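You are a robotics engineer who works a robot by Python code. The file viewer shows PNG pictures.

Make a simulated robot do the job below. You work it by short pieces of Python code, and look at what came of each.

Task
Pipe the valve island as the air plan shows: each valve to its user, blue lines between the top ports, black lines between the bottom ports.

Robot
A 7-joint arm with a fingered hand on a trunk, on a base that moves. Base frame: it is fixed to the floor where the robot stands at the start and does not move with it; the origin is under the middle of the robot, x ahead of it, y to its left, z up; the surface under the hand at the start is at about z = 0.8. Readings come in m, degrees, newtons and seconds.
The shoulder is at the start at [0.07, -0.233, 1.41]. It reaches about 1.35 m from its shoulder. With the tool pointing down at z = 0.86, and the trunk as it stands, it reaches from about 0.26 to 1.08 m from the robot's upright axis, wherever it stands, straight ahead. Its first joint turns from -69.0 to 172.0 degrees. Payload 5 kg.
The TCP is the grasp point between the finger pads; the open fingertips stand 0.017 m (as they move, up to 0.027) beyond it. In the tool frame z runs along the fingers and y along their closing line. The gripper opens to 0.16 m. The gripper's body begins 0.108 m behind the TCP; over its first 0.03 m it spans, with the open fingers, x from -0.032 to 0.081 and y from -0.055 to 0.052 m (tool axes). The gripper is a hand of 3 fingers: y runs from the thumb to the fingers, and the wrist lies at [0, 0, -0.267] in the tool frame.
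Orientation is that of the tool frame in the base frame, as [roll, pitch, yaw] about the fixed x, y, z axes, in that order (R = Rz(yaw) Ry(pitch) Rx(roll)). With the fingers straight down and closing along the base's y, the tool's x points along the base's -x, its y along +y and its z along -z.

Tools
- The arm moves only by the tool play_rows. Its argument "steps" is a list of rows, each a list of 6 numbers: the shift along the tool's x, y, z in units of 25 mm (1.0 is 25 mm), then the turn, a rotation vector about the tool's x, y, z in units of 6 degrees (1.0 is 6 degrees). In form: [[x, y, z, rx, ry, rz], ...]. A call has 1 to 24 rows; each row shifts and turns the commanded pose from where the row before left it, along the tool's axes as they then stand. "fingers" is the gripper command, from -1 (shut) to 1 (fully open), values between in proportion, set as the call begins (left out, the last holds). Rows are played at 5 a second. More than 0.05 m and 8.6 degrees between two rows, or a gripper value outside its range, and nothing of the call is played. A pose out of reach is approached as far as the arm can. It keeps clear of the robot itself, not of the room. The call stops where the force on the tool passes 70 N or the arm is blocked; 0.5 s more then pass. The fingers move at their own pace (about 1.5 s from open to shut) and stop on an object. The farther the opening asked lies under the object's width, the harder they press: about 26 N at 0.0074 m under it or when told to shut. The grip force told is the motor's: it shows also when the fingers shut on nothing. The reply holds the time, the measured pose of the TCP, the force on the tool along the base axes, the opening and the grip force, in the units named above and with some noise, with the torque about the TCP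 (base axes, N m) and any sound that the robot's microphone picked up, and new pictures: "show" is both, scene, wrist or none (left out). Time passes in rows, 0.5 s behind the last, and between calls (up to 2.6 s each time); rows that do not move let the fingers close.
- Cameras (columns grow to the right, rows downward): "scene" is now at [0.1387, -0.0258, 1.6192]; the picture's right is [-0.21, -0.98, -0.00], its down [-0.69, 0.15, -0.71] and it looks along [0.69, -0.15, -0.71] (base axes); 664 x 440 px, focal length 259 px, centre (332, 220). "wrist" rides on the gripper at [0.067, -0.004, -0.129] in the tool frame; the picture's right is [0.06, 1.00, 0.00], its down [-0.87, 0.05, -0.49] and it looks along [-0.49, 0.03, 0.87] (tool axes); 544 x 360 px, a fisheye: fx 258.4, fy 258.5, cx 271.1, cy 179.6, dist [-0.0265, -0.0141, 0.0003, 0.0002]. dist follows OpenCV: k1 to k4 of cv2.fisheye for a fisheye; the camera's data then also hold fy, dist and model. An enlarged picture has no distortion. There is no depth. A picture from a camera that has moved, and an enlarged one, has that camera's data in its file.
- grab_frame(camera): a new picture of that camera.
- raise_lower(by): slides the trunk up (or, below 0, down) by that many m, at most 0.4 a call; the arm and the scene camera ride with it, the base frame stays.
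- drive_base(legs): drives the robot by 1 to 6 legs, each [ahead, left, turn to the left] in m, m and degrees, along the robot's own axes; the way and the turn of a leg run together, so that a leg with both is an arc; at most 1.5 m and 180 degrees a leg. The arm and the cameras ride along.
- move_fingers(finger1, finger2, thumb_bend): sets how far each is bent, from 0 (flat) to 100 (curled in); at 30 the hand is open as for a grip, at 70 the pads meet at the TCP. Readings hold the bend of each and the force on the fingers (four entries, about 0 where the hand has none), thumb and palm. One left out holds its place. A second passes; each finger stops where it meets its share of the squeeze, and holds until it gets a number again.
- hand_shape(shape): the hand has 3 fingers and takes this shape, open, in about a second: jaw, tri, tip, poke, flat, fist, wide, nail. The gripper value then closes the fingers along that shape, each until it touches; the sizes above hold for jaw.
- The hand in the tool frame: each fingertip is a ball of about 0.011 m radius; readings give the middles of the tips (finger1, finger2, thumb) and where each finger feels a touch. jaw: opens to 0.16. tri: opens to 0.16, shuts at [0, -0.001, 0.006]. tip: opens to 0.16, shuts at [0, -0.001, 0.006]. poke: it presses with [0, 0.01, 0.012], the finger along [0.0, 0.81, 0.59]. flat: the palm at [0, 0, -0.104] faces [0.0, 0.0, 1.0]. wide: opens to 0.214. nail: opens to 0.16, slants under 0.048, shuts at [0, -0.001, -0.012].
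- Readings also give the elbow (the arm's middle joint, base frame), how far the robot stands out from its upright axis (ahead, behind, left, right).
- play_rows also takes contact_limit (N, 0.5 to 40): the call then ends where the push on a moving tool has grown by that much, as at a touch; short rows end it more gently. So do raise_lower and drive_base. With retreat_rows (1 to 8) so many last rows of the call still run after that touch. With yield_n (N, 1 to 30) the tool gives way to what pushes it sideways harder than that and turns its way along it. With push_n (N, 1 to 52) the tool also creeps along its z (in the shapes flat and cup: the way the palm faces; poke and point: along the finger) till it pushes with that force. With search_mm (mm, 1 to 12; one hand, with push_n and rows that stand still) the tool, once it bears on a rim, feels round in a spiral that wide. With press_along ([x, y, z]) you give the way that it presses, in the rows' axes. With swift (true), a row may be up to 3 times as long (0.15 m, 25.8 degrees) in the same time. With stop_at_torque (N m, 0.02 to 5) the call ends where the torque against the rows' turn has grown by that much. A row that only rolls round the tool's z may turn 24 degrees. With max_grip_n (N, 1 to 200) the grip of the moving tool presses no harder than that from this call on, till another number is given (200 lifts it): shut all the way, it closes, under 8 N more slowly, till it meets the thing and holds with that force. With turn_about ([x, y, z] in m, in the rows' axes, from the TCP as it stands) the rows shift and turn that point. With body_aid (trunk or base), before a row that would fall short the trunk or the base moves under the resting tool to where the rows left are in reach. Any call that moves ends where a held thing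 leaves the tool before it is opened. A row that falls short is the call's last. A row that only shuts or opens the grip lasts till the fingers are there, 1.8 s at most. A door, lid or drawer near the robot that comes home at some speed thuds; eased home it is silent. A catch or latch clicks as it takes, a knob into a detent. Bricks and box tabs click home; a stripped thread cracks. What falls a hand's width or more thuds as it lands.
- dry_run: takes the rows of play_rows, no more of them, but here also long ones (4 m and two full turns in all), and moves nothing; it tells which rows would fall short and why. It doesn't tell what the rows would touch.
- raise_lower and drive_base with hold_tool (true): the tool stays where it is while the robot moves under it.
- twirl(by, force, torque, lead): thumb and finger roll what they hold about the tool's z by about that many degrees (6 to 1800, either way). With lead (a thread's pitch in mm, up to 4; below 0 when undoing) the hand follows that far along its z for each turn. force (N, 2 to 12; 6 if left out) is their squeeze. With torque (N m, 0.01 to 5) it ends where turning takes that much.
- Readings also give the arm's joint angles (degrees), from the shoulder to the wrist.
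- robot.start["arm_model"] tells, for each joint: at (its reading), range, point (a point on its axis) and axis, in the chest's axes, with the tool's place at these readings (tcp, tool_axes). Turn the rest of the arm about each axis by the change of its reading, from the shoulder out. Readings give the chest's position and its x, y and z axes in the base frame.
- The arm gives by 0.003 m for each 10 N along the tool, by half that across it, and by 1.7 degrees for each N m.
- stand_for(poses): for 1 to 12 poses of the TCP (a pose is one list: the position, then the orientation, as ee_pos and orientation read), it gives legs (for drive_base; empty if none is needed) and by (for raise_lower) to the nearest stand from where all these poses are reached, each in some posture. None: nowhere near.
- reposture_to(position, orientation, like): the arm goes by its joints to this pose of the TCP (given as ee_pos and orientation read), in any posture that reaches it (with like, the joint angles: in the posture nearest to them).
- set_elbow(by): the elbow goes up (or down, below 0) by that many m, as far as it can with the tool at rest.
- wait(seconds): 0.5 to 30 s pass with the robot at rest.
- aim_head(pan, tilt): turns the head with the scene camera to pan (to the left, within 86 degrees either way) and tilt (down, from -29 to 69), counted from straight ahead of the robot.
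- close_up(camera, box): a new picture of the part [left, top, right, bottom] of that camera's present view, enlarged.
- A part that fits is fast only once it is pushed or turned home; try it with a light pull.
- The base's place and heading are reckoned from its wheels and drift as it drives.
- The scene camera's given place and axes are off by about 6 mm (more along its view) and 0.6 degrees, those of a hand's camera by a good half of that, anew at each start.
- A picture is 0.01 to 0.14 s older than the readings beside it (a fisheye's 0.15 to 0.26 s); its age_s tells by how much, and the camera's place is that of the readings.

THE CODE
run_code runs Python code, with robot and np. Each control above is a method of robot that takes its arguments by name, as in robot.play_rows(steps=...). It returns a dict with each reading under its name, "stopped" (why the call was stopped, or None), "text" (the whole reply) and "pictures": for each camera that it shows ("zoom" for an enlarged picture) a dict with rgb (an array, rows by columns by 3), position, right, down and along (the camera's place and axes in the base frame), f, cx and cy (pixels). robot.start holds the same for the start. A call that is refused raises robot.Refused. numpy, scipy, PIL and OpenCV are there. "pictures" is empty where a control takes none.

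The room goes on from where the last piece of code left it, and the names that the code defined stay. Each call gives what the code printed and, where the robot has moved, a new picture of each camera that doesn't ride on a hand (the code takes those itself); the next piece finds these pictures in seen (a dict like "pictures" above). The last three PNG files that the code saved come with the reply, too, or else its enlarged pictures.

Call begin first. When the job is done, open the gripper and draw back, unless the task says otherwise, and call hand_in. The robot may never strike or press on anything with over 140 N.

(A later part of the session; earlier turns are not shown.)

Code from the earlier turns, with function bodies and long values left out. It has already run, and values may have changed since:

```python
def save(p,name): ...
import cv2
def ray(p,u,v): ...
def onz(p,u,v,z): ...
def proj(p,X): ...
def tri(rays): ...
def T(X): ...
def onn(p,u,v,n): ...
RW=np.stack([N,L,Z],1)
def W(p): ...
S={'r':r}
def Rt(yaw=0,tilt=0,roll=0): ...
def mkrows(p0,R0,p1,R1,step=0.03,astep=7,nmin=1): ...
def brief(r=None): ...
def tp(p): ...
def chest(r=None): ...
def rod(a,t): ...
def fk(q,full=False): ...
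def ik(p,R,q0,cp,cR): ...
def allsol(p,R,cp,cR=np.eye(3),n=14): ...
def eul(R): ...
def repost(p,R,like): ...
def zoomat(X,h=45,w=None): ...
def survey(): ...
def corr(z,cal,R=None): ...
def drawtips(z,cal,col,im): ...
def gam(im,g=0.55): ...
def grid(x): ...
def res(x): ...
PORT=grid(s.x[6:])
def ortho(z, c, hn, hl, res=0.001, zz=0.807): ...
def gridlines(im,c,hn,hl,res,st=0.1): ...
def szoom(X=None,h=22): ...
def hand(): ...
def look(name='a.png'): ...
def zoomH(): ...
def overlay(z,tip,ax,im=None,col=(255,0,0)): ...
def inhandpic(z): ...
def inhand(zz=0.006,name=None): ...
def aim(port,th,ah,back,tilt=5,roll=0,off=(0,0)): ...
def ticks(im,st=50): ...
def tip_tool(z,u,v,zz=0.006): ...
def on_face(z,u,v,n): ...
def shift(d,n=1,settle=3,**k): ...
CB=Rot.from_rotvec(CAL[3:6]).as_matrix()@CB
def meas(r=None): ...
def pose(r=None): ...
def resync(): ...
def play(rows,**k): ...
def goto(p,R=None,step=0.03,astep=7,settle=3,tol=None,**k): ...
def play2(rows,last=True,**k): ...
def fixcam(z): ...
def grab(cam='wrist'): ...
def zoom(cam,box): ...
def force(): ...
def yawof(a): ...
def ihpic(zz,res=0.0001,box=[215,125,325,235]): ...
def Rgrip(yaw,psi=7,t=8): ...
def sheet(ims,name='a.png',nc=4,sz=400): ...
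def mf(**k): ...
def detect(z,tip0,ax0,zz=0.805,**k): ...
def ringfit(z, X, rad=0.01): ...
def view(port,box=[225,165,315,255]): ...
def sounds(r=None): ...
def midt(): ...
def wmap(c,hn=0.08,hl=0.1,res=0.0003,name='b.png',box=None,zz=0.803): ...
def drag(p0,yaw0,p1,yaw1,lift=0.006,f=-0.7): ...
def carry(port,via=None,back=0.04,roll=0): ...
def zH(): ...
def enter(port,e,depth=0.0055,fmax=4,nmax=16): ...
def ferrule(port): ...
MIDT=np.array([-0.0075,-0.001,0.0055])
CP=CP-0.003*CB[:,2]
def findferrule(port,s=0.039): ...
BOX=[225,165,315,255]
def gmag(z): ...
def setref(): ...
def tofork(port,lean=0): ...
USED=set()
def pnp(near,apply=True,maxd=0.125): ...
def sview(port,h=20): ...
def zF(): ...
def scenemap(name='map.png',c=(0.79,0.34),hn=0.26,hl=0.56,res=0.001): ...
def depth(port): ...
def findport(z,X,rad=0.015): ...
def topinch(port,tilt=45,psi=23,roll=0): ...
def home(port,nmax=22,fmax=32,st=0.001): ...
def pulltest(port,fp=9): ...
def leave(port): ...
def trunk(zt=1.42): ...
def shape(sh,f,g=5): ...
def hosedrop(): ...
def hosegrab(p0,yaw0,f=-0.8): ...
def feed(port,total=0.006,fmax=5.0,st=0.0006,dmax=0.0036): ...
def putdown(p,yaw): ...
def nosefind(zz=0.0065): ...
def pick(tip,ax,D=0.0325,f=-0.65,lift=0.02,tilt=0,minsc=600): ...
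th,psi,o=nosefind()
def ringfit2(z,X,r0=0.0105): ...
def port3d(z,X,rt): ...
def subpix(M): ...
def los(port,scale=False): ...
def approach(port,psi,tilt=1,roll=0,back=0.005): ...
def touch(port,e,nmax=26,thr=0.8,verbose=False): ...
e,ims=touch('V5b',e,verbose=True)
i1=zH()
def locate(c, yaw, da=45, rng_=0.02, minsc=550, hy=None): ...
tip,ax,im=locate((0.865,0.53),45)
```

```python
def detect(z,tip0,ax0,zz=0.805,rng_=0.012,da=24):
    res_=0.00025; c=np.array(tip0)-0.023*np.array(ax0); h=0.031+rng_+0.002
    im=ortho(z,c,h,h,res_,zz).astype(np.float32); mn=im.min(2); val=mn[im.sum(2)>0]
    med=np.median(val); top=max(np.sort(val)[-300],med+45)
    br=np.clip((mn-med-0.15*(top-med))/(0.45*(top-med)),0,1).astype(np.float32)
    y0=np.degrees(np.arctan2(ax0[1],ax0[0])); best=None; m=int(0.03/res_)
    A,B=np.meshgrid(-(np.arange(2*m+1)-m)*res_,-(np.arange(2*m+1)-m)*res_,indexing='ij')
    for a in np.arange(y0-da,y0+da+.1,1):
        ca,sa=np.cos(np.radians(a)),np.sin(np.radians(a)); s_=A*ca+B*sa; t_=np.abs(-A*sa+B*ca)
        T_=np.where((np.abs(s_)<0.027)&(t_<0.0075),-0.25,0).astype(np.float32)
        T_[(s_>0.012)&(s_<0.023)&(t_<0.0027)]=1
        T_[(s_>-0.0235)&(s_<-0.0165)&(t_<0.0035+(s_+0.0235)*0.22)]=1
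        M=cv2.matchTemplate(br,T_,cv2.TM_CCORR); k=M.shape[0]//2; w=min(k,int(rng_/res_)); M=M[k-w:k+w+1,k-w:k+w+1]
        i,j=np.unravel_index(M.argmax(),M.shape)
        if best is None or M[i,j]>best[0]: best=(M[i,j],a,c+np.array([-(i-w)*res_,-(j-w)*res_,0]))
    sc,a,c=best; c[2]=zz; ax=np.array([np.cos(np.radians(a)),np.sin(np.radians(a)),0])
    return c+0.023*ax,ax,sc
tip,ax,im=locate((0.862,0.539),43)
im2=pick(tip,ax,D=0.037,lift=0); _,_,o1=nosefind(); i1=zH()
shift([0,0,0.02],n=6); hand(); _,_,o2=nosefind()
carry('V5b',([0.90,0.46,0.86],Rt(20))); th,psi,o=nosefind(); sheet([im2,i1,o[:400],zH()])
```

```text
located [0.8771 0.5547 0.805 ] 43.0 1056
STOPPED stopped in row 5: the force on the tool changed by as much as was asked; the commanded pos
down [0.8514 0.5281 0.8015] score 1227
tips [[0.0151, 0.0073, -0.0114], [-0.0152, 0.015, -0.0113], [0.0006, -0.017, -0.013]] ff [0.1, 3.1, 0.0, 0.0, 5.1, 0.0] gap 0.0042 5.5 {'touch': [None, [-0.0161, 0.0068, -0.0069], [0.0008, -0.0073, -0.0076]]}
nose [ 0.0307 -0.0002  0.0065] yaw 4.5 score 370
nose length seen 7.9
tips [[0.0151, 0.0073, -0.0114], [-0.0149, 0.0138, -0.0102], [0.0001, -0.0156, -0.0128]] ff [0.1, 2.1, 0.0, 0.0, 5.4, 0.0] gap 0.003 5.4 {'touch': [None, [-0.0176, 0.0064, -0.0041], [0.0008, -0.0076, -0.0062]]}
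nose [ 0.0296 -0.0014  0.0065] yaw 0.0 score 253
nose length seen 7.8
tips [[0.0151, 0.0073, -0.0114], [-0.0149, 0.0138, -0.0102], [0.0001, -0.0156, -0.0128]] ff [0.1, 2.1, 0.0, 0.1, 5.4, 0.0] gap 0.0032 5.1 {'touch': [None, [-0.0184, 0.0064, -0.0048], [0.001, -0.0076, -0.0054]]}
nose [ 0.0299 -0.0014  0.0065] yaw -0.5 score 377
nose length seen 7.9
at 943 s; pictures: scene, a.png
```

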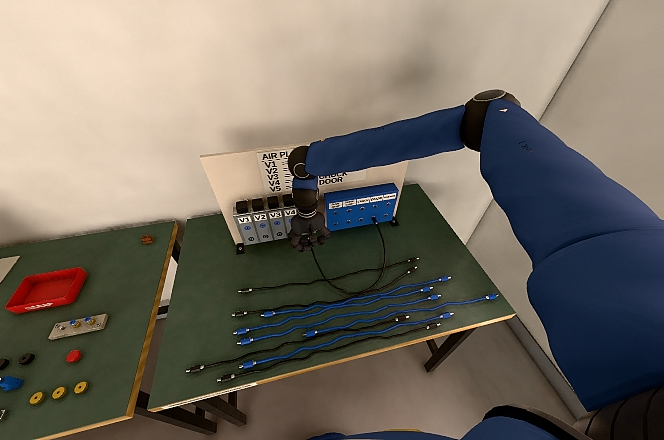

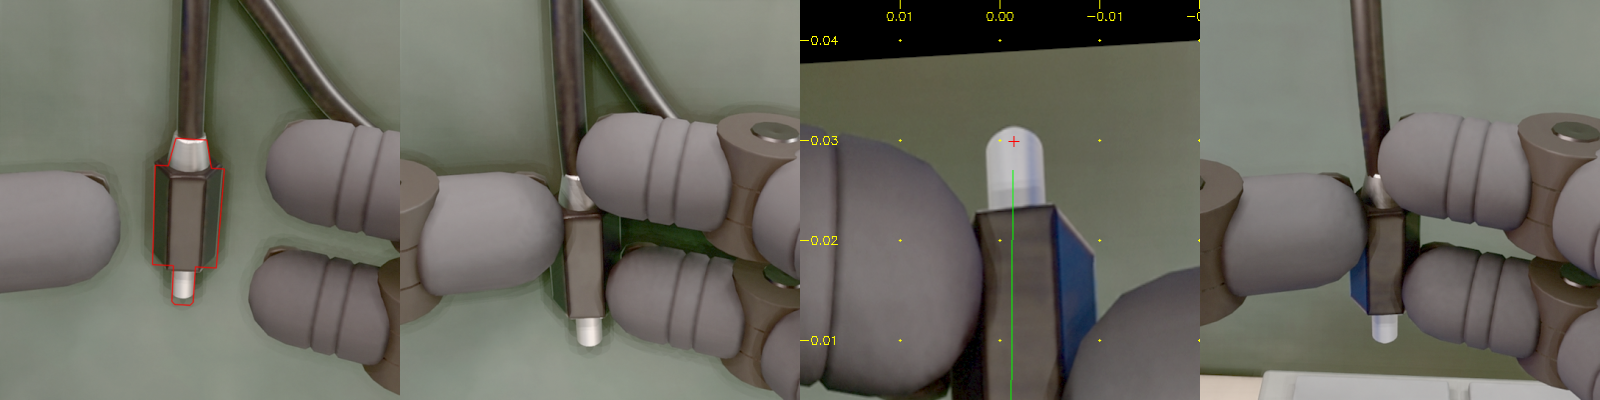

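```python
th,psi,o=nosefind(0.001)
e,im=approach('V5b',psi-1,tilt=3); e,ims=touch('V5b',e,verbose=True); sheet([im]+ims[-3:],sz=330); hand()
```

```text
nose [ 0.0346 -0.0013  0.001 ] yaw 1.5 score 378
nose length seen 8.2
aligned [5.2 0.1 0.2] (0.2, -0.1, 0.66) [-0.  -0.4 -0.5] (np.float64(0.0052004884374688976), 85)
[ 4.5  1.2 -0.3] (-0.2, -0.1, 0.62) [-0.  -0.1 -0. ] 0.1 4.4 80
[ 3.8 -0.5 -0.1] (0.2, 0.1, 0.69) [-0.3  0.   0.1] 0.1 3.6 89
[ 3.1 -0.7  0.1] (0.2, 0.3, 0.69) [-0.   0.1 -0.1] 0.0 3.3 88
[ 2.4  0.2 -0.4] (0.0, 0.1, 0.64) [-0.1  0.1 -0.2] 0.1 2.6 84
[ 2.  -0.  -0.2] (0.1, 0.1, 0.65) [0.3 0.  0.2] 0.1 2.2 86
[1.6 0.5 0.6] (-0.1, -0.1, 0.65) [-0.1 -0.2  0.1] 0.1 1.9 87
[ 1.2  0.6 -0.2] (-0.0, 0.1, 0.63) [-0.3 -0.1 -0.1] 0.1 0.8 82
[ 0.8  0.6 -0.3] (-0.0, 0.1, 0.63) [-0.3 -0.3  0.1] 0.1 0.8 83
[ 0.4 -0.2 -0.8] (-4.3, 2.3, 0.69) [-0.4  0.2  0.5] 1.1 0.4 83
tips [[0.0151, 0.0073, -0.0114], [-0.0152, 0.0139, -0.0109], [0.0001, -0.0156, -0.0128]] ff [0.0, 2.5, 0.1, 0.0, 6.5, 0.0] gap 0.0026 5.3 {'touch': [None, [-0.0168, 0.0043, -0.007], [0.0012, -0.0073, -0.0049]]}
at 958 s; pictures: scene, a.png
```

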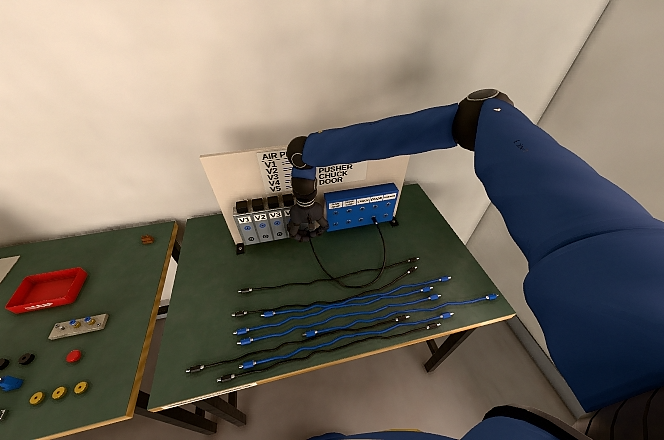

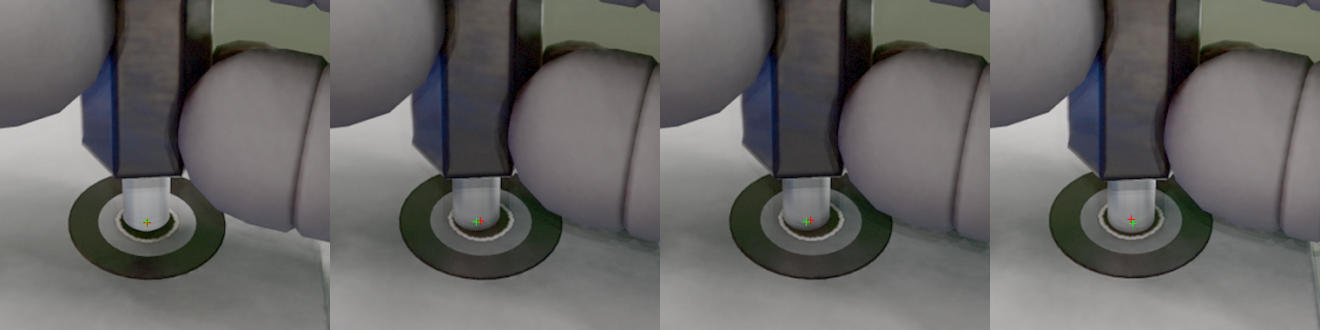

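```python
dep,ims=feed('V5b',total=0.008,fmax=7,dmax=0.004); sheet(ims[-4:],sz=330); hand()
```

```text
0.6 depth 0.7 dl -0.1 [-2, 3] [-0.5  0.3  0.6] [0.0, 2.9] 6.3 0.0024
1.2 depth 1.5 dl -0.1 [-3, 3] [-1.7  0.   1. ] [0.0, 2.9] 6.4 0.0027
1.8 depth 1.5 dl -0.1 [-3, 3] [-1.7 -0.3  0.9] [0.1, 3.0] 6.4 0.0027
2.4 depth 2.4 dl -0.1 [-3, 1] [-2.7  0.1  0.2] [0.1, 3.0] 6.2 0.0023
3.0 depth 2.4 dl -0.1 [-3, 1] [-2.6 -0.   0.5] [0.0, 3.0] 6.2 0.0023
3.6 depth 2.9 dl 0.2 [0, 0] [-2.7  0.9 -0. ] [0.0, 4.0] 5.7 0.0023
4.2 depth 3.1 dl 0.1 [0, 0] [-3.9  0.4  0.7] [0.1, 3.3] 5.8 0.0023
4.8 depth 3.1 dl 0.1 [0, 0] [-3.8  0.5  0.5] [0.0, 3.4] 5.8 0.0023
5.4 depth 3.6 dl -0.2 [-4, -2] [-4.5 -0.6  0.3] [0.0, 2.4] 6.2 0.0026
6.0 depth 4.7 dl -0.2 [-4, -1] [-3.4 -0.3  1.1] [0.0, 2.8] 6.4 0.0024
tips [[0.0151, 0.0073, -0.0114], [-0.016, 0.0131, -0.0114], [0.0001, -0.0156, -0.0128]] ff [0.0, 2.8, 0.0, 0.0, 6.4, 0.0] gap 0.0024 4.9 {'touch': [None, [-0.0175, 0.0045, -0.0065], [0.0007, -0.0077, -0.0062]]}
at 969 s; pictures: scene, a.png
```

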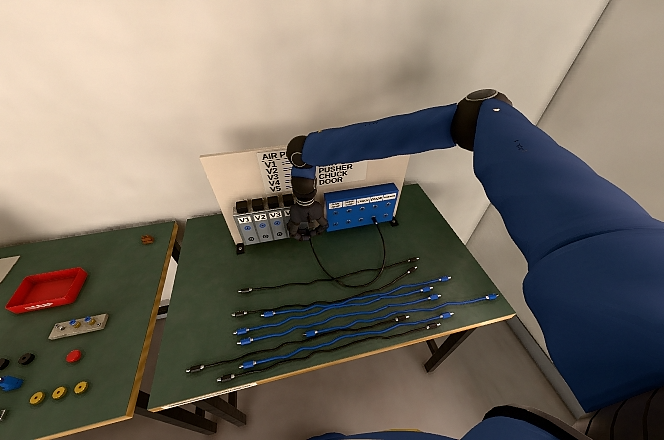

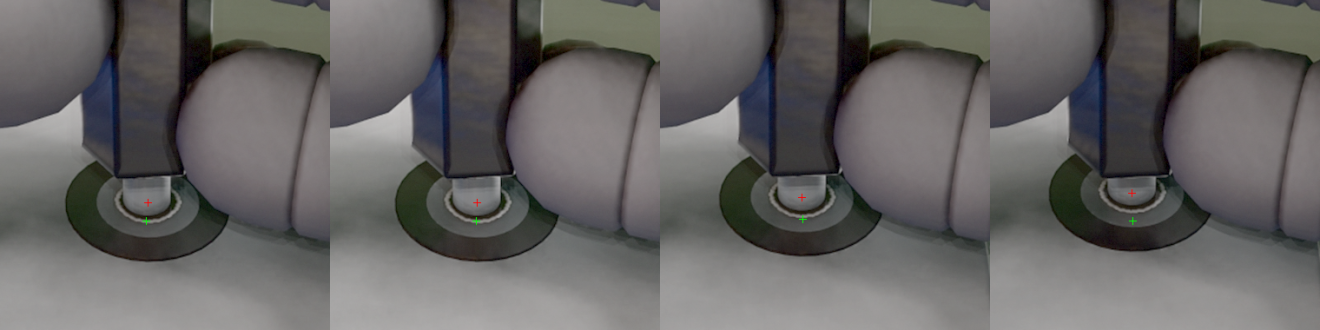

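```python
for k in PORT:
    if k[0]=='V': PORT[k]=PORT[k]+np.array([0.001,0,-0.001])
dep,ims=feed('V5b',total=0.003,fmax=7,dmax=0.006)
def fixpose(port,maxd=0.085,quiet=False):
    w=grab(); A=np.zeros((3,3)); b=np.zeros(3); used=[]; items=[]
    for k,X in PORT.items():
        if np.linalg.norm(X-PORT[port])>maxd: continue
        u,v=proj(w,X)[0]
        if not(130<u<420 and 30<v<315): continue
        z=zoomat(X,42,w); c,r_,n_=ringfit2(z,X)
        if n_<50: continue
        d=c-z['position']; c3=z['position']+d*0.0105/r_; d/=np.linalg.norm(d); items.append((k,d,X-c3,n_))
    if not items: print('fixpose: none'); return None
    for it in range(2):
        A=np.eye(3)*1e-3; b=np.zeros(3)
        for k,d,dp,n_ in items:
            M=(np.eye(3)-np.outer(d,d))*n_/120+np.outer(d,d)*0.1*(n_/120)**3; A+=M; b+=M@dp
        x=np.linalg.solve(A,b); er=[np.linalg.norm(np.cross(x-dp,d)) for k,d,dp,n_ in items]
        if max(er)>0.001 and len(items)>2 and it==0: items.pop(int(np.argmax(er)))
        else: break
    if not quiet: print('fix',(x*1000).round(1),[(k,n_) for k,d,dp,n_ in items],(np.array(er)*1000).round(1))
    if np.linalg.norm(x)<0.006: p,R=pose(); S['est']=(p+x,R)
    return x
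def release():
    f=force(); shift([min(0,f[0]*0.00025),0,0]); play([[0]*6]*5,fingers=-0.68,max_grip_n=20); return zH()
def pinchpos(port,dep,Rg):
    P=PORT[port]; fixpose(port); play([[0]*6]*1,fingers=-0.52); s_=0.031-dep
    goto(P+np.array([-s_-0.01,0,0.022])-Rg@MIDT,Rg,step=0.006,contact_limit=3); fixpose(port)
    z=zoom('wrist',[200,90,350,240]); im=overlay(z,P+np.array([dep,0,0]),np.array([1.,0,0]))
    goto(P+np.array([-s_-0.003,-0.001,-0.001])-Rg@MIDT,Rg,step=0.004,contact_limit=3); fixpose(port)
    goto(P+np.array([-s_,-0.001,-0.001])-Rg@MIDT,Rg,step=0.003,contact_limit=3); print(force().round(1))
    z=zoom('wrist',[200,105,340,245]); return [im,overlay(z,P+np.array([dep,0,0]),np.array([1.,0,0]))]
ims=[release()]; Rg=topinch('V5b'); ims+=pinchpos('V5b',dep,Rg); sheet(ims,sz=480); brief()
```

```text
0.6 depth 5.3 dl -0.1 [-4, -3] [-5.8  0.1  0.3] [0.1, 2.9] 5.7 0.0025
1.2 depth 5.7 dl -0.1 [-3, -5] [-6.6  0.3  0.4] [0.0, 3.2] 5.6 0.0025
1.8 depth 5.6 dl -0.1 [-4, -5] [-7.7  0.5  1.2] [0.0, 3.0] 5.8 0.0025
fix [-3.1 -0.2  1.3] [('V4t', 120), ('V5b', 86), ('V5t', 120)] [0.2 0.1 0.1]
fix [-1.4 -0.3 -0.6] [('V4t', 120), ('V5b', 86), ('V5t', 120)] [0.2 0.1 0.2]
fix [-1.  -0.2  1. ] [('V4b', 56), ('V4t', 118), ('V5b', 82), ('V5t', 120)] [0.2 0.1 0.1 0.1]
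[ 0.1 -0.  -0.1]
p [0.9677 0.4182 0.8716] F [ 0.0648 -0.0316 -0.14  ] gap 0.0388 0.1 q [88.0, 26.0, -125.0, 111.7, -44.2, -58.5, 49.7]
at 994 s; pictures: scene, a.png
```

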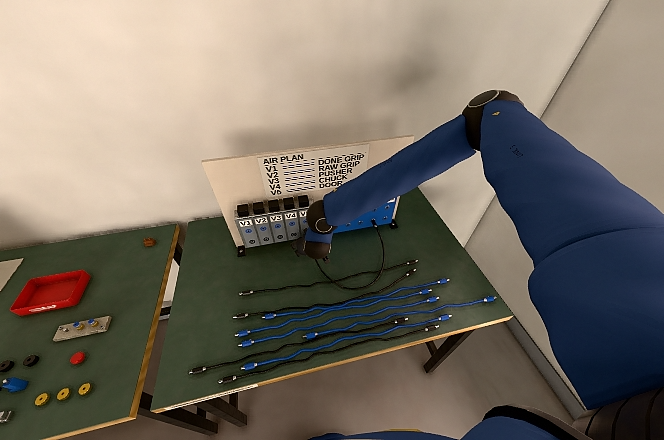

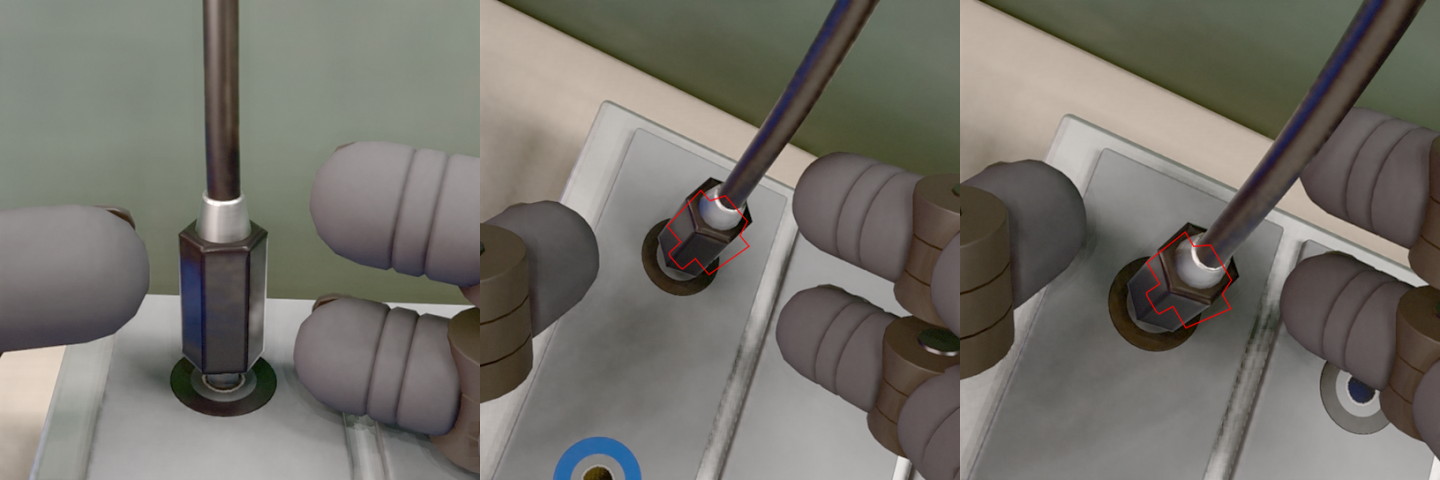

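```python
def clasp(port):
    ims=[]
    for f_,g in ((-0.75,20),(-1,5),(-1,12),(-1,26)):
        play([[0]*6]*(3 if f_>-1 else 6),fingers=f_,max_grip_n=g); f=force(); t=S['r']
        if f_==-1:
            print(g,f.round(1),t['finger forces'],t['grasp_force'],t.get('touch'),'mid',((pose()[0]+pose()[1]@midt()-PORT[port])*1000).round(1)); ims.append(zH())
            lat=np.clip(f[1:]*0.0005,-0.001,0.001)*(np.abs(f[1:])>0.8)
            if np.any(lat): shift([0,lat[0],lat[1]],settle=1)
    return ims
def home(port,nmax=26,fmax=30,st=0.001):
    ims=[];clicked=False;log=[]
    for i in range(nmax):
        f=force(); lat=np.clip(f[1:]*0.0003,-0.0006,0.0006)*(np.abs(f[1:])>0.8)
        S['est']=(S['est'][0]*0.5+meas()[0]*0.5,S['est'][1])
        shift([st,lat[0],lat[1]],settle=2); snd=sounds(); f=force(); t=S['r']; p,R=meas(); m=(p+R@midt()-PORT[port])*1000
        log.append('%.0f:%.0f'%(m[0],-f[0]))
        if snd: clicked=True
        if f[0]<-fmax or snd or m[0]>-13 or np.hypot(m[1],m[2])>8: break
    print(' '.join(log),snd,'mid',m.round(1),f.round(1),t['finger forces']); return clicked,[zH()]
shift([0,0,-0.0007]); ims=clasp('V5b')
if S['r']['grasp_force']>15:
    ok,i2=home('V5b'); ims+=i2
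sheet(ims)
```

```text
5 [0.4 0.3 0.1] [0.0, 4.2, 0.0, 0.0, 3.6, 0.1] 5.1 [None, [-0.0137, 0.0064, 0.0052], [-0.0064, -0.0066, 0.0024]] mid [-25.2   1.   -2.5]
12 [ 1.7  0.4 -0.2] [0.1, 8.1, 0.1, 0.0, 8.0, 0.0] 11.8 [None, [-0.0144, 0.0081, 0.0051], [-0.006, -0.0049, 0.001]] mid [-26.1   1.8  -2.2]
26 [2.5 0.1 0.2] [0.0, 14.1, 0.0, 0.0, 18.4, 0.0] 26.4 [None, [-0.0143, 0.0093, 0.0042], [-0.0043, -0.0038, 0.0006]] mid [-26.1   2.4  -2.4]
-22:1 -22:3 -21:4 -22:6 -22:7 -21:10 -20:13 -19:14 -19:14 -19:14 -19:14 -19:16 -18:16 -18:17 -16:20 -16:23 -16:26 -16:28 -16:29 -16:31 [] mid [-15.8   3.5  -4. ] [-31.1  -0.9  -0.6] [0.1, 28.2, 0.0, 0.1, 24.5, 0.0]
at 1015 s; pictures: scene, a.png
```

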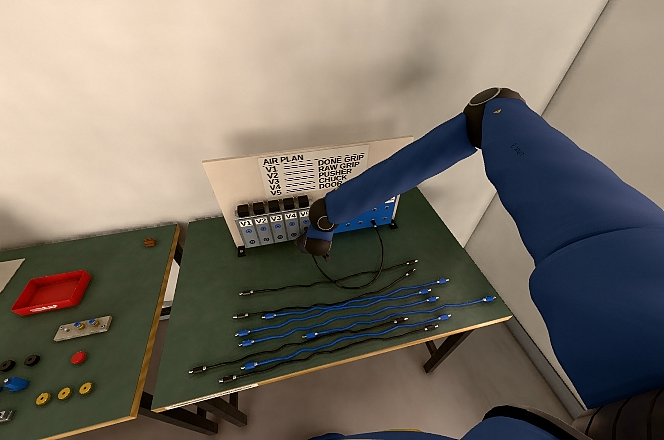

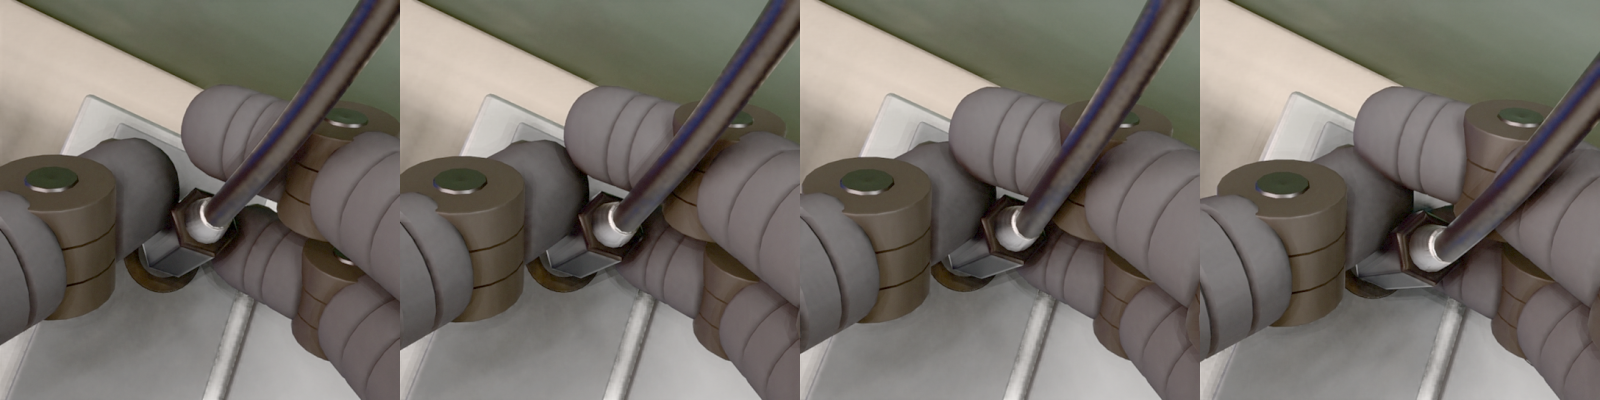

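```python
for i in range(12):
    f=force()
    if f[0]>-3: break
    shift([-0.0015,0,0],settle=2)
print(force().round(1)); play([[0]*6]*6,fingers=-0.6); print(force().round(1))
shift([-0.012,0,0.004],n=4); resync()
P=PORT['V5b']; Rg=Rgrip(0,30,45); MIDT=np.array([-0.0075,0.0015,0.0055])
goto(P+np.array([-0.04,0,0.015])-Rg@MIDT,Rg,step=0.004,astep=2,contact_limit=3); fixpose('V5b')
z=zoom('wrist',[215,105,325,215]); sheet([overlay(z,P+np.array([0.007,0,0]),np.array([1.,0,0])),sview('V5b',12)],sz=500)
```

```text
pose differs [0.0067 0.0001 0.0014] [-0.6168  0.265  -0.4486]
[-2.5  2.3  0.2]
[-0.5  0.5 -1.5]
fix [-3.1  0.7  0.7] [('V4t', 120), ('V5b', 87), ('V5t', 120)] [0.1 0.1 0.1]
at 1027 s; pictures: scene, a.png
```

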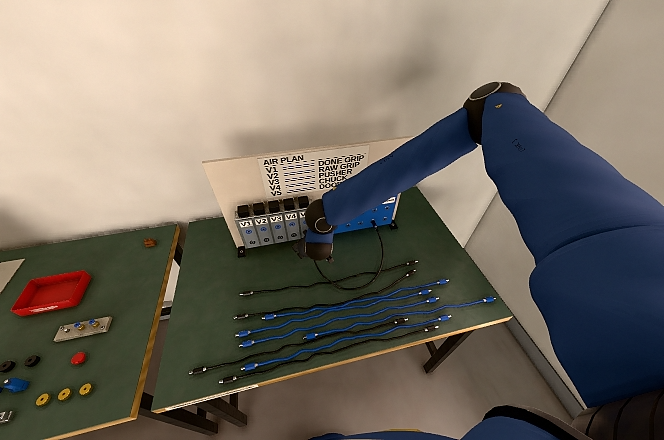

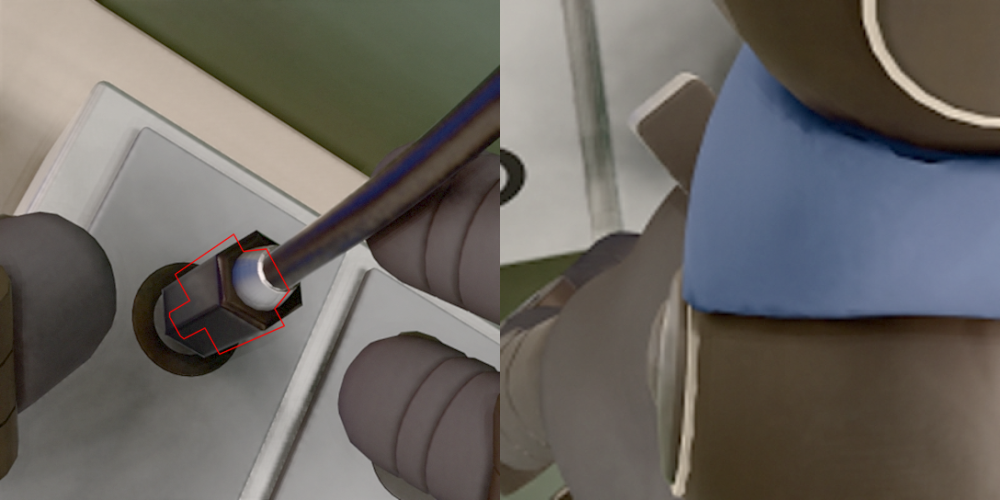

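```python
def contacts(n=4):
    D=[];M=[]
    for i in range(n):
        t=play([[0]*6]); tc=t.get('touch')
        if not tc or tc[1] is None or tc[2] is None: continue
        R=pose()[1]; D.append([R@(np.array(tc[k])-np.array(t['fingertips'][k])) for k in (1,2)])
    if not D: return None
    D=np.mean(D,0)*1000; print('contacts f2',D[0].round(1),'thumb',D[1].round(1),'ff',t['finger forces'],'dy',round(t['fingertips'][1][1]-t['fingertips'][2][1],4),force().round(1)); return D
dep=0.008; s_=0.042-dep
play([[0]*6]*1,fingers=-0.55)
goto(P+np.array([-s_+0.001,-0.0015,0.0005])-Rg@MIDT,Rg,step=0.003,contact_limit=3); fixpose('V5b')
goto(P+np.array([-s_,-0.0015,0.0005])-Rg@MIDT,Rg,step=0.003)
play([[0]*6]*3,fingers=-0.78); play([[0]*6]*6,fingers=-1,max_grip_n=5); D=contacts(); print((meas()[0]+Rg@midt()-P)*1000)
sheet([zH()],sz=500)
```

```text
fix [-0.7 -0.9  1.3] [('V4b', 72), ('V4t', 120), ('V5b', 89), ('V5t', 120)] [0.2 0.2 0.2 0.2]
contacts f2 [ 1.7 -8.6  2.8] thumb [-1.3 10.5 -1.4] ff [0.1, 2.4, 0.1, 0.1, 3.5, 0.0] dy 0.032 [ 0.8 -0.3 -0.1]
[-31.0946  -2.1428   0.0924]
at 1035 s; pictures: scene, a.png
```

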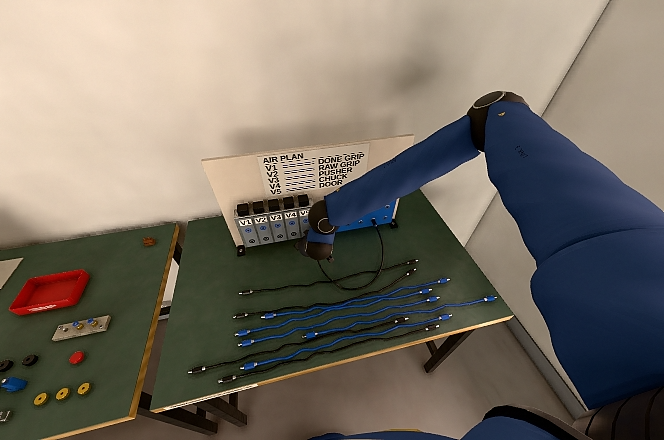

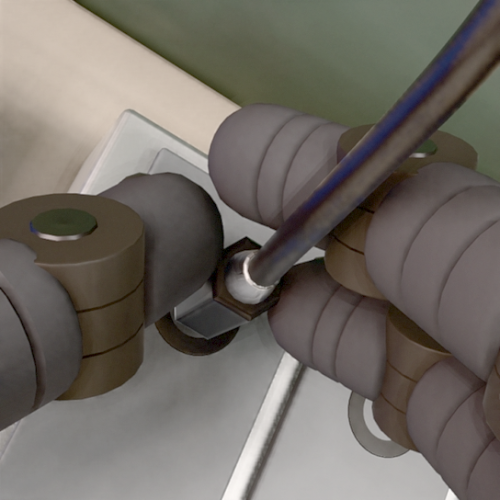

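```python
CP=CP-0.002*CB[:,2]; S['est']=(S['est'][0]+0.002*S['est'][1]@CB[:,2],S['est'][1])
play([[0]*6]*3,fingers=-0.76,max_grip_n=20); shift([-0.0035,0.001,0.0005]); play([[0]*6]*6,fingers=-1,max_grip_n=5); D=contacts(); ims=[zH()]
play([[0]*6]*6,fingers=-1,max_grip_n=12); D=contacts(); ims.append(zH())
play([[0]*6]*6,fingers=-1,max_grip_n=26); D=contacts(); ims.append(zH()); print(S['r']['grasp_force'],sounds())
sheet(ims)
```

```text
contacts f2 [ 0.1 -8.8  1.2] thumb [-0.7  9.  -2.9] ff [0.0, 2.6, 0.0, 0.1, 4.2, 0.0] dy 0.0311 [ 0.8 -0.  -0.2]
contacts f2 [ 0.5 -8.1  3. ] thumb [ 0.6  8.5 -1.9] ff [0.0, 7.1, 0.0, 0.0, 9.9, 0.0] dy 0.0283 [1.2 0.3 0.8]
contacts f2 [ 0.9 -7.3  2.7] thumb [-0.4  8.3 -3.4] ff [0.0, 15.4, 0.0, 0.1, 21.6, 0.1] dy 0.0276 [ 2.2 -0.6 -0.1]
26.0 []
at 1046 s; pictures: scene, a.png
```

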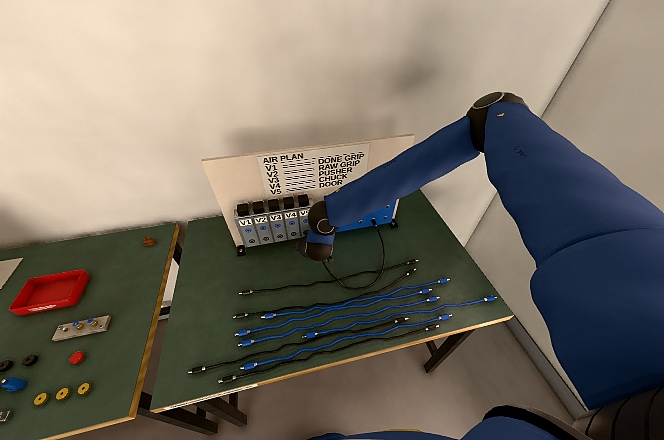

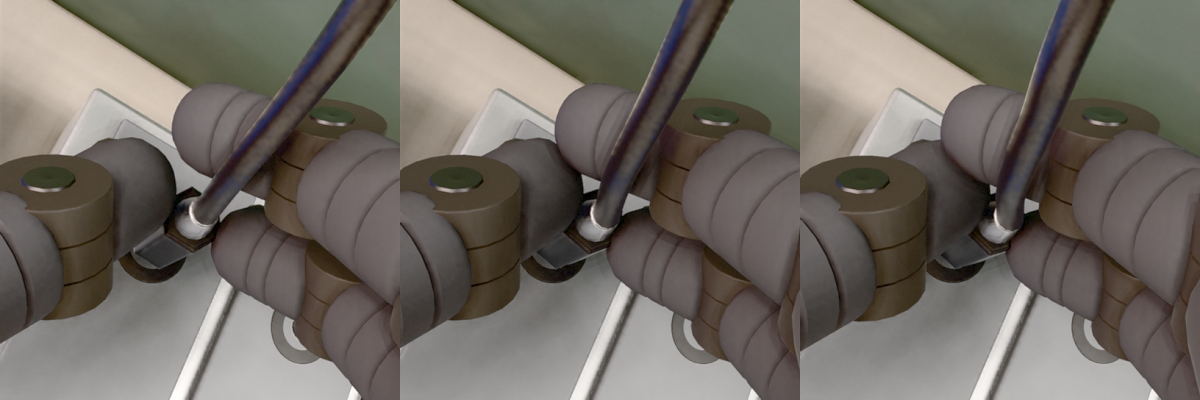

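```python
def shoulder(port,tries=4,first=True):
    for i in range(tries):
        if not(first and i==0):
            play([[0]*6]*4,fingers=-0.76,max_grip_n=20); shift([-st,0,dz])
        else: play([[0]*6]*3,fingers=-0.78,max_grip_n=20)
        play([[0]*6]*7,fingers=-1,max_grip_n=5); D=contacts(); m=(meas()[0]+meas()[1]@midt()-PORT[port])*1000; print('  mid',m.round(1))
        if D is None: return None
        dn=D[:,0].mean(); dz=float(np.clip(D[:,2].mean()*0.001,-0.002,0.002))
        if dn>2.2: return D
        st=0.0028 if dn<1 else 0.0015
    return None
play([[0]*6]*4,fingers=-0.76,max_grip_n=20); shift([-0.003,0,0]); D=shoulder('V5b'); ims=[zH()]
if D is not None:
    play([[0]*6]*6,fingers=-1,max_grip_n=12); D=contacts(); ims.append(zH())
    play([[0]*6]*6,fingers=-1,max_grip_n=26); D=contacts(); ims.append(zH()); print(S['r']['grasp_force'],sounds())
sheet(ims)
```

```text
contacts f2 [ 3.6 -8.   2.3] thumb [ 3.9  9.7 -2.1] ff [0.0, 1.9, 0.0, 0.0, 3.2, 0.0] dy 0.0284 [0.2 0.1 0.2]
  mid [-37.9  -0.9  -0.5]
contacts f2 [ 3.  -7.4  1.9] thumb [ 2.8  7.7 -2.2] ff [0.0, 6.0, 0.1, 0.1, 9.4, 0.1] dy 0.0268 [-0.8 -1.1  0.1]
contacts f2 [ 3.1 -7.7  1.3] thumb [ 4.4  4.7 -1.4] ff [0.0, 12.1, 0.1, 0.0, 13.6, 0.0] dy 0.022 [-0.9 -0.6  0.4]
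26.1 []
at 1058 s; pictures: scene, a.png
```

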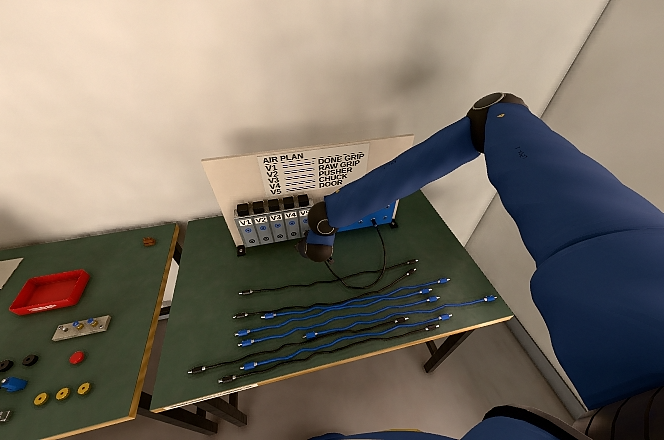

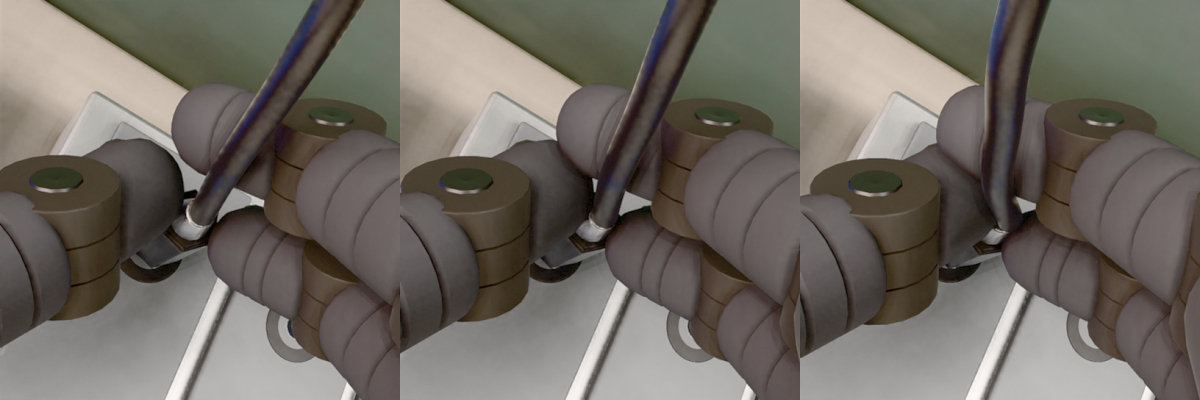

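```python
ok,ims=home('V5b',nmax=28); contacts(2); sheet(ims)
```

```text
-39:1 -39:3 -39:5 -36:7 -36:9 -35:10 -35:11 -33:10 -33:10 -32:9 ['heard: snap'] mid [-31.6   0.4   2.3] [-9.2 -0.4  0.2] [0.0, 15.7, 0.1, 0.0, 17.3, 0.0]
contacts f2 [ 2.3 -6.3  0.9] thumb [ 5.7  4.6 -2.8] ff [0.0, 15.6, 0.0, 0.0, 17.3, 0.1] dy 0.0219 [-9.3 -0.8  0.6]
at 1065 s; pictures: scene, a.png
```

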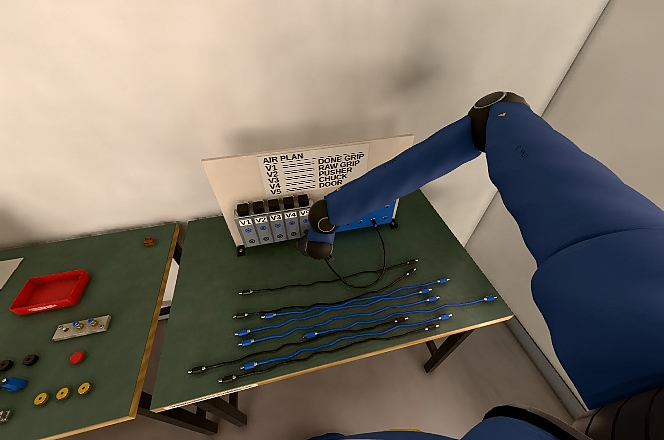

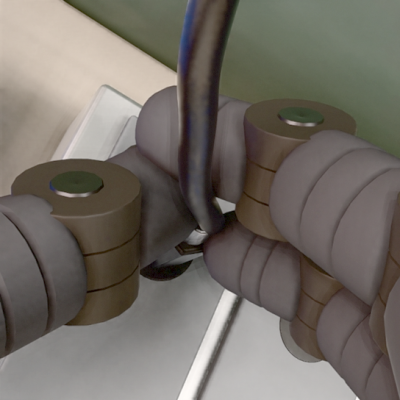

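```python
def finish(port):
    shift([0.0015,0,0],settle=2); f=force(); shift([f[0]*0.00035,0,0],n=2,settle=1)
    play([[0]*6]*4,fingers=-0.74,max_grip_n=26); resync(); p,R=pose(); d=PORT[port]+np.array([-0.0225,-0.001,0])-(p+R@MIDT); d[1:]*=0.5
    shift(d,n=3,contact_limit=6); play([[0]*6]*7,fingers=-1,max_grip_n=22)
    held=pulltest(port,fp=7.5); play([[0]*6]*5,fingers=-0.55,max_grip_n=26); shift([-0.006,0,0.004],n=2,settle=0); shift([-0.008,0,0.03],n=5,contact_limit=5); resync(); fixpose(port,quiet=True)
    z=zoomat(PORT[port]+np.array([-0.015,0,0])); im=overlay(z,PORT[port]+np.array([0.012,0,0]),np.array([1.,0,0]))
    shift([-0.02,0,0.05],n=4,settle=0,contact_limit=6)
    if held: USED.add(port)
    return im
im=finish('V5b'); sheet([im],sz=400)
def park():
    p,R=pose(); goto([min(p[0],0.9),p[1],1.02],Rt(0,10),step=0.02,settle=0); goto([0.86,-0.02,1.04],Rt(0,5)); trunk(); shape('nail',-0.35,20)
park(); scenemap();
```

```text
pull [2.7, 6.1, 8.0] HOLDS
at 1094 s; pictures: scene, a.png, map.png
```

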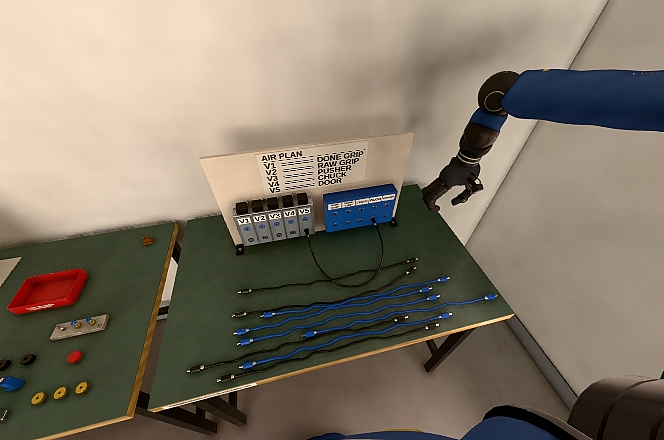

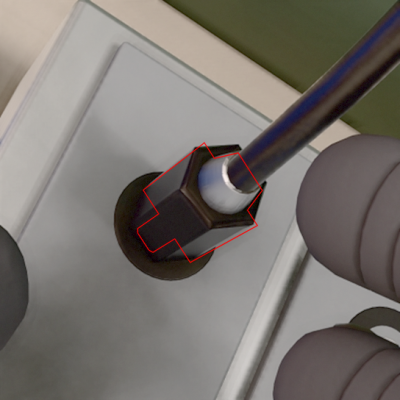

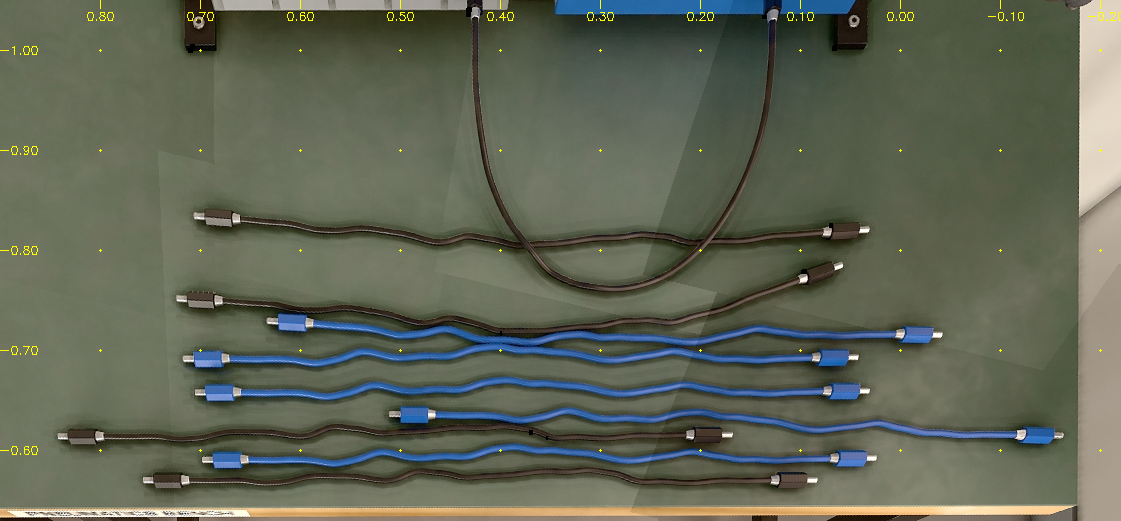

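```python
def carry(port,roll=0,zc=None,back=0.045):
    P=PORT[port]; zc=zc or P[2]+0.045; p,R=pose(); y0=yawof(-R[:,0])
    p_,R_=aim(port,np.array([-0.033,-0.003,-0.006]),np.array([-1,0,0.]),back,tilt=2.5,roll=roll)
    goto([p[0]+0.25*(min(p_[0],0.9)-p[0]),p[1],zc],Rt(y0*0.85),step=0.012,astep=3,settle=0)
    goto([0.895,p[1]+0.7*(p_[1]-p[1]),zc],Rt(y0*0.25),step=0.012,astep=3,settle=0)
    goto([p_[0]-0.01,p_[1],zc],R_,step=0.012,astep=3,settle=0)
    goto(p_+np.array([0,0,0.008]),R_,step=0.008,astep=3); hand()
    if S['r']['finger_gap']<0.0008 or not S['r'].get('touch'): raise RuntimeError('lost it')
def gripz():
    tz=np.mean([play([[0]*6])['touch'][1][2] for i in range(4)]); return float(np.clip(0.0065-(tz+0.0075)*1.7,0.001,0.008))
def start(port,roll=0,tilt=2.5):
    global th
    th,psi,o=nosefind(gripz()); 
    if S['noselen']>10 or S['noselen']<6.5 or abs(psi)>12: sheet([o[:400],zH()]); raise RuntimeError('bad grip')
    e,im=approach(port,psi-1,tilt=tilt,roll=roll); e,ims=touch(port,e)
    sl=los(port)[1]
    if max(abs(sl[0]),abs(sl[1]))>12: sheet([o[:400],im]+ims[-2:]); raise RuntimeError('plug shifted')
    dep,i2=feed(port,total=0.009,fmax=7,dmax=0.0053)
    return dep,[o[:400],ims[-1],i2[-1],zH()]
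def feed(port,total=0.006,fmax=5.0,st=0.0006,dmax=0.0036):
    ims=[]; f0=S['f0']; f=force()-f0; d=0; e,sl0,im=los(port); log=[]
    while d<total:
        lat=np.clip(f[1:]*0.0003,-0.0005,0.0005)*(np.abs(f[1:])>0.5)
        shift([st,lat[0],lat[1]],settle=4); d+=st; f=force()-f0; e,sl,im=los(port); ims.append(im)
        dep=e[2]/S['los'][2]; log.append('%.1f:%.1fN(%d,%d)'%(dep*1000,-f[0],sl[0],sl[1]))
        if f[0]<-fmax or dep>dmax or abs(sl[1]-sl0[1])>10 or abs(sl[0]-sl0[0])>12 or (d>0.0017 and dep<0.0002): break
    print('feed',' '.join(log),f.round(1),S['r']['finger forces']); return dep,ims
tip,ax,im=locate((0.779,0.08),-73); im2=pick(tip,ax,D=0.037)
carry('U3b',roll=-9); dep,ims=start('U3b',roll=-9); sheet([im2]+ims,nc=5,sz=330)
```

```text
located [0.7896 0.0546 0.805 ] -70.0 1070
STOPPED stopped in row 7: the force on the tool changed by as much as was asked; the commanded pos
down [0.7784 0.0896 0.8   ] score 1004
tips [[0.0154, 0.0067, -0.0112], [-0.0146, 0.0146, -0.0112], [0.001, -0.0174, -0.013]] ff [0.0, 1.7, 0.0, 0.0, 4.6, 0.0] gap 0.0034 4.9 {'touch': [None, [-0.0168, 0.0057, -0.0058], [0.0011, -0.0086, -0.0078]]}
tips [[0.0148, 0.007, -0.0105], [-0.0146, 0.0146, -0.0112], [0.001, -0.0174, -0.013]] ff [0.0, 1.8, 0.0, 0.1, 5.0, 0.0] gap 0.0033 5.3 {'touch': [None, [-0.0174, 0.005, -0.0067], [0.0013, -0.0079, -0.006]]}
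nose [ 0.0332 -0.0017  0.0041] yaw 1.5 score 379
nose length seen 8.2
aligned [ 4.5 -0.9 -0.4] (-0.2, -0.1, 0.81) [-0.1 -0.3 -0.1] (np.float64(0.004539527546199906), 89)
[0.4 0.1 0.6] (-1.8, -3.5, 0.73) [ 0.   0.2 -0.1] 1.3 1.3 86
feed -0.7:0.9N(-3,-3) 1.1:1.4N(-1,-2) 1.1:1.2N(-1,-2) 1.6:2.2N(3,-4) 2.1:3.3N(0,-3) 2.5:3.9N(1,-5) 2.8:4.5N(3,-6) 2.8:4.4N(3,-6) 4.4:3.7N(2,-7) 4.4:4.6N(3,-7) 4.7:5.3N(2,-9) 4.9:6.5N(4,-11) 4.9:6.6N(3,-14) [-6.6 -0.1  0.2] [0.0, 2.6, 0.0, 0.0, 6.0, 0.0]
at 1147 s; pictures: scene, a.png
```

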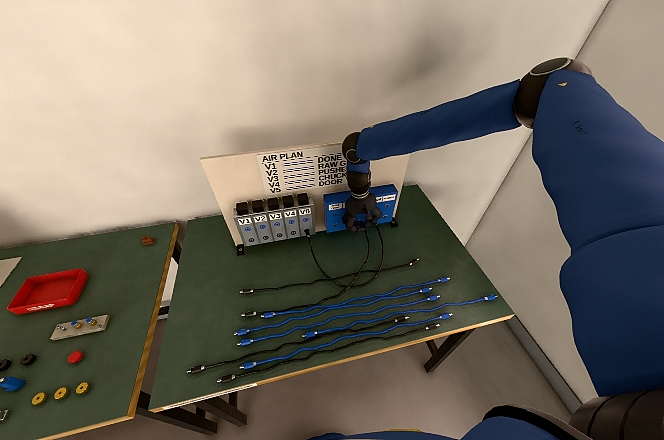

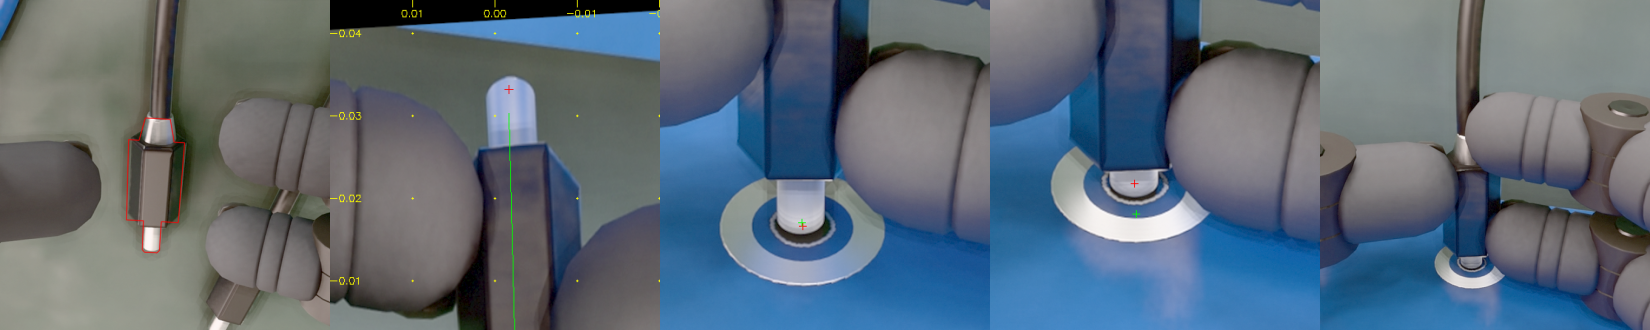

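```python
def pinchpos(port,dep,Rg):
    P=PORT[port]; fixpose(port); play([[0]*6]*1,fingers=-0.55); s_=0.0435-dep
    goto(P+np.array([-s_-0.01,0,0.022])-Rg@MIDT,Rg,step=0.006,contact_limit=3); fixpose(port)
    z=zoom('wrist',[200,90,350,240]); im=overlay(z,P+np.array([dep,0,0]),np.array([1.,0,0]))
    goto(P+np.array([-s_,-0.0015,0.0005])-Rg@MIDT,Rg,step=0.004,contact_limit=3); fixpose(port)
    goto(P+np.array([-s_,-0.0015,0.0005])-Rg@MIDT,Rg,step=0.003,contact_limit=3); print(force().round(1))
    z=zoom('wrist',[200,105,340,245]); return [im,overlay(z,P+np.array([dep,0,0]),np.array([1.,0,0]))]
port='U3b'
i0=release(); Rg=topinch(port,psi=30); ims=pinchpos(port,dep,Rg); sheet([i0]+ims+[sview(port)])
```

```text
fix [-1.1 -0.8 -0.3] [('U2t', 114), ('U3b', 85), ('U3t', 108), ('U4b', 83)] [0.5 0.3 0.3 0.5]
fix [-1.1 -0.  -1.1] [('U2t', 108), ('U3b', 82), ('U3t', 85), ('U4b', 83)] [0.5 0.3 0.3 0.5]
fix [0.3 0.1 0.9] [('U2b', 84), ('U2t', 109), ('U3b', 82), ('U3t', 62)] [0.4 0.5 0.4 0.5]
[0.2 0.6 1.1]
at 1168 s; pictures: scene, a.png
```

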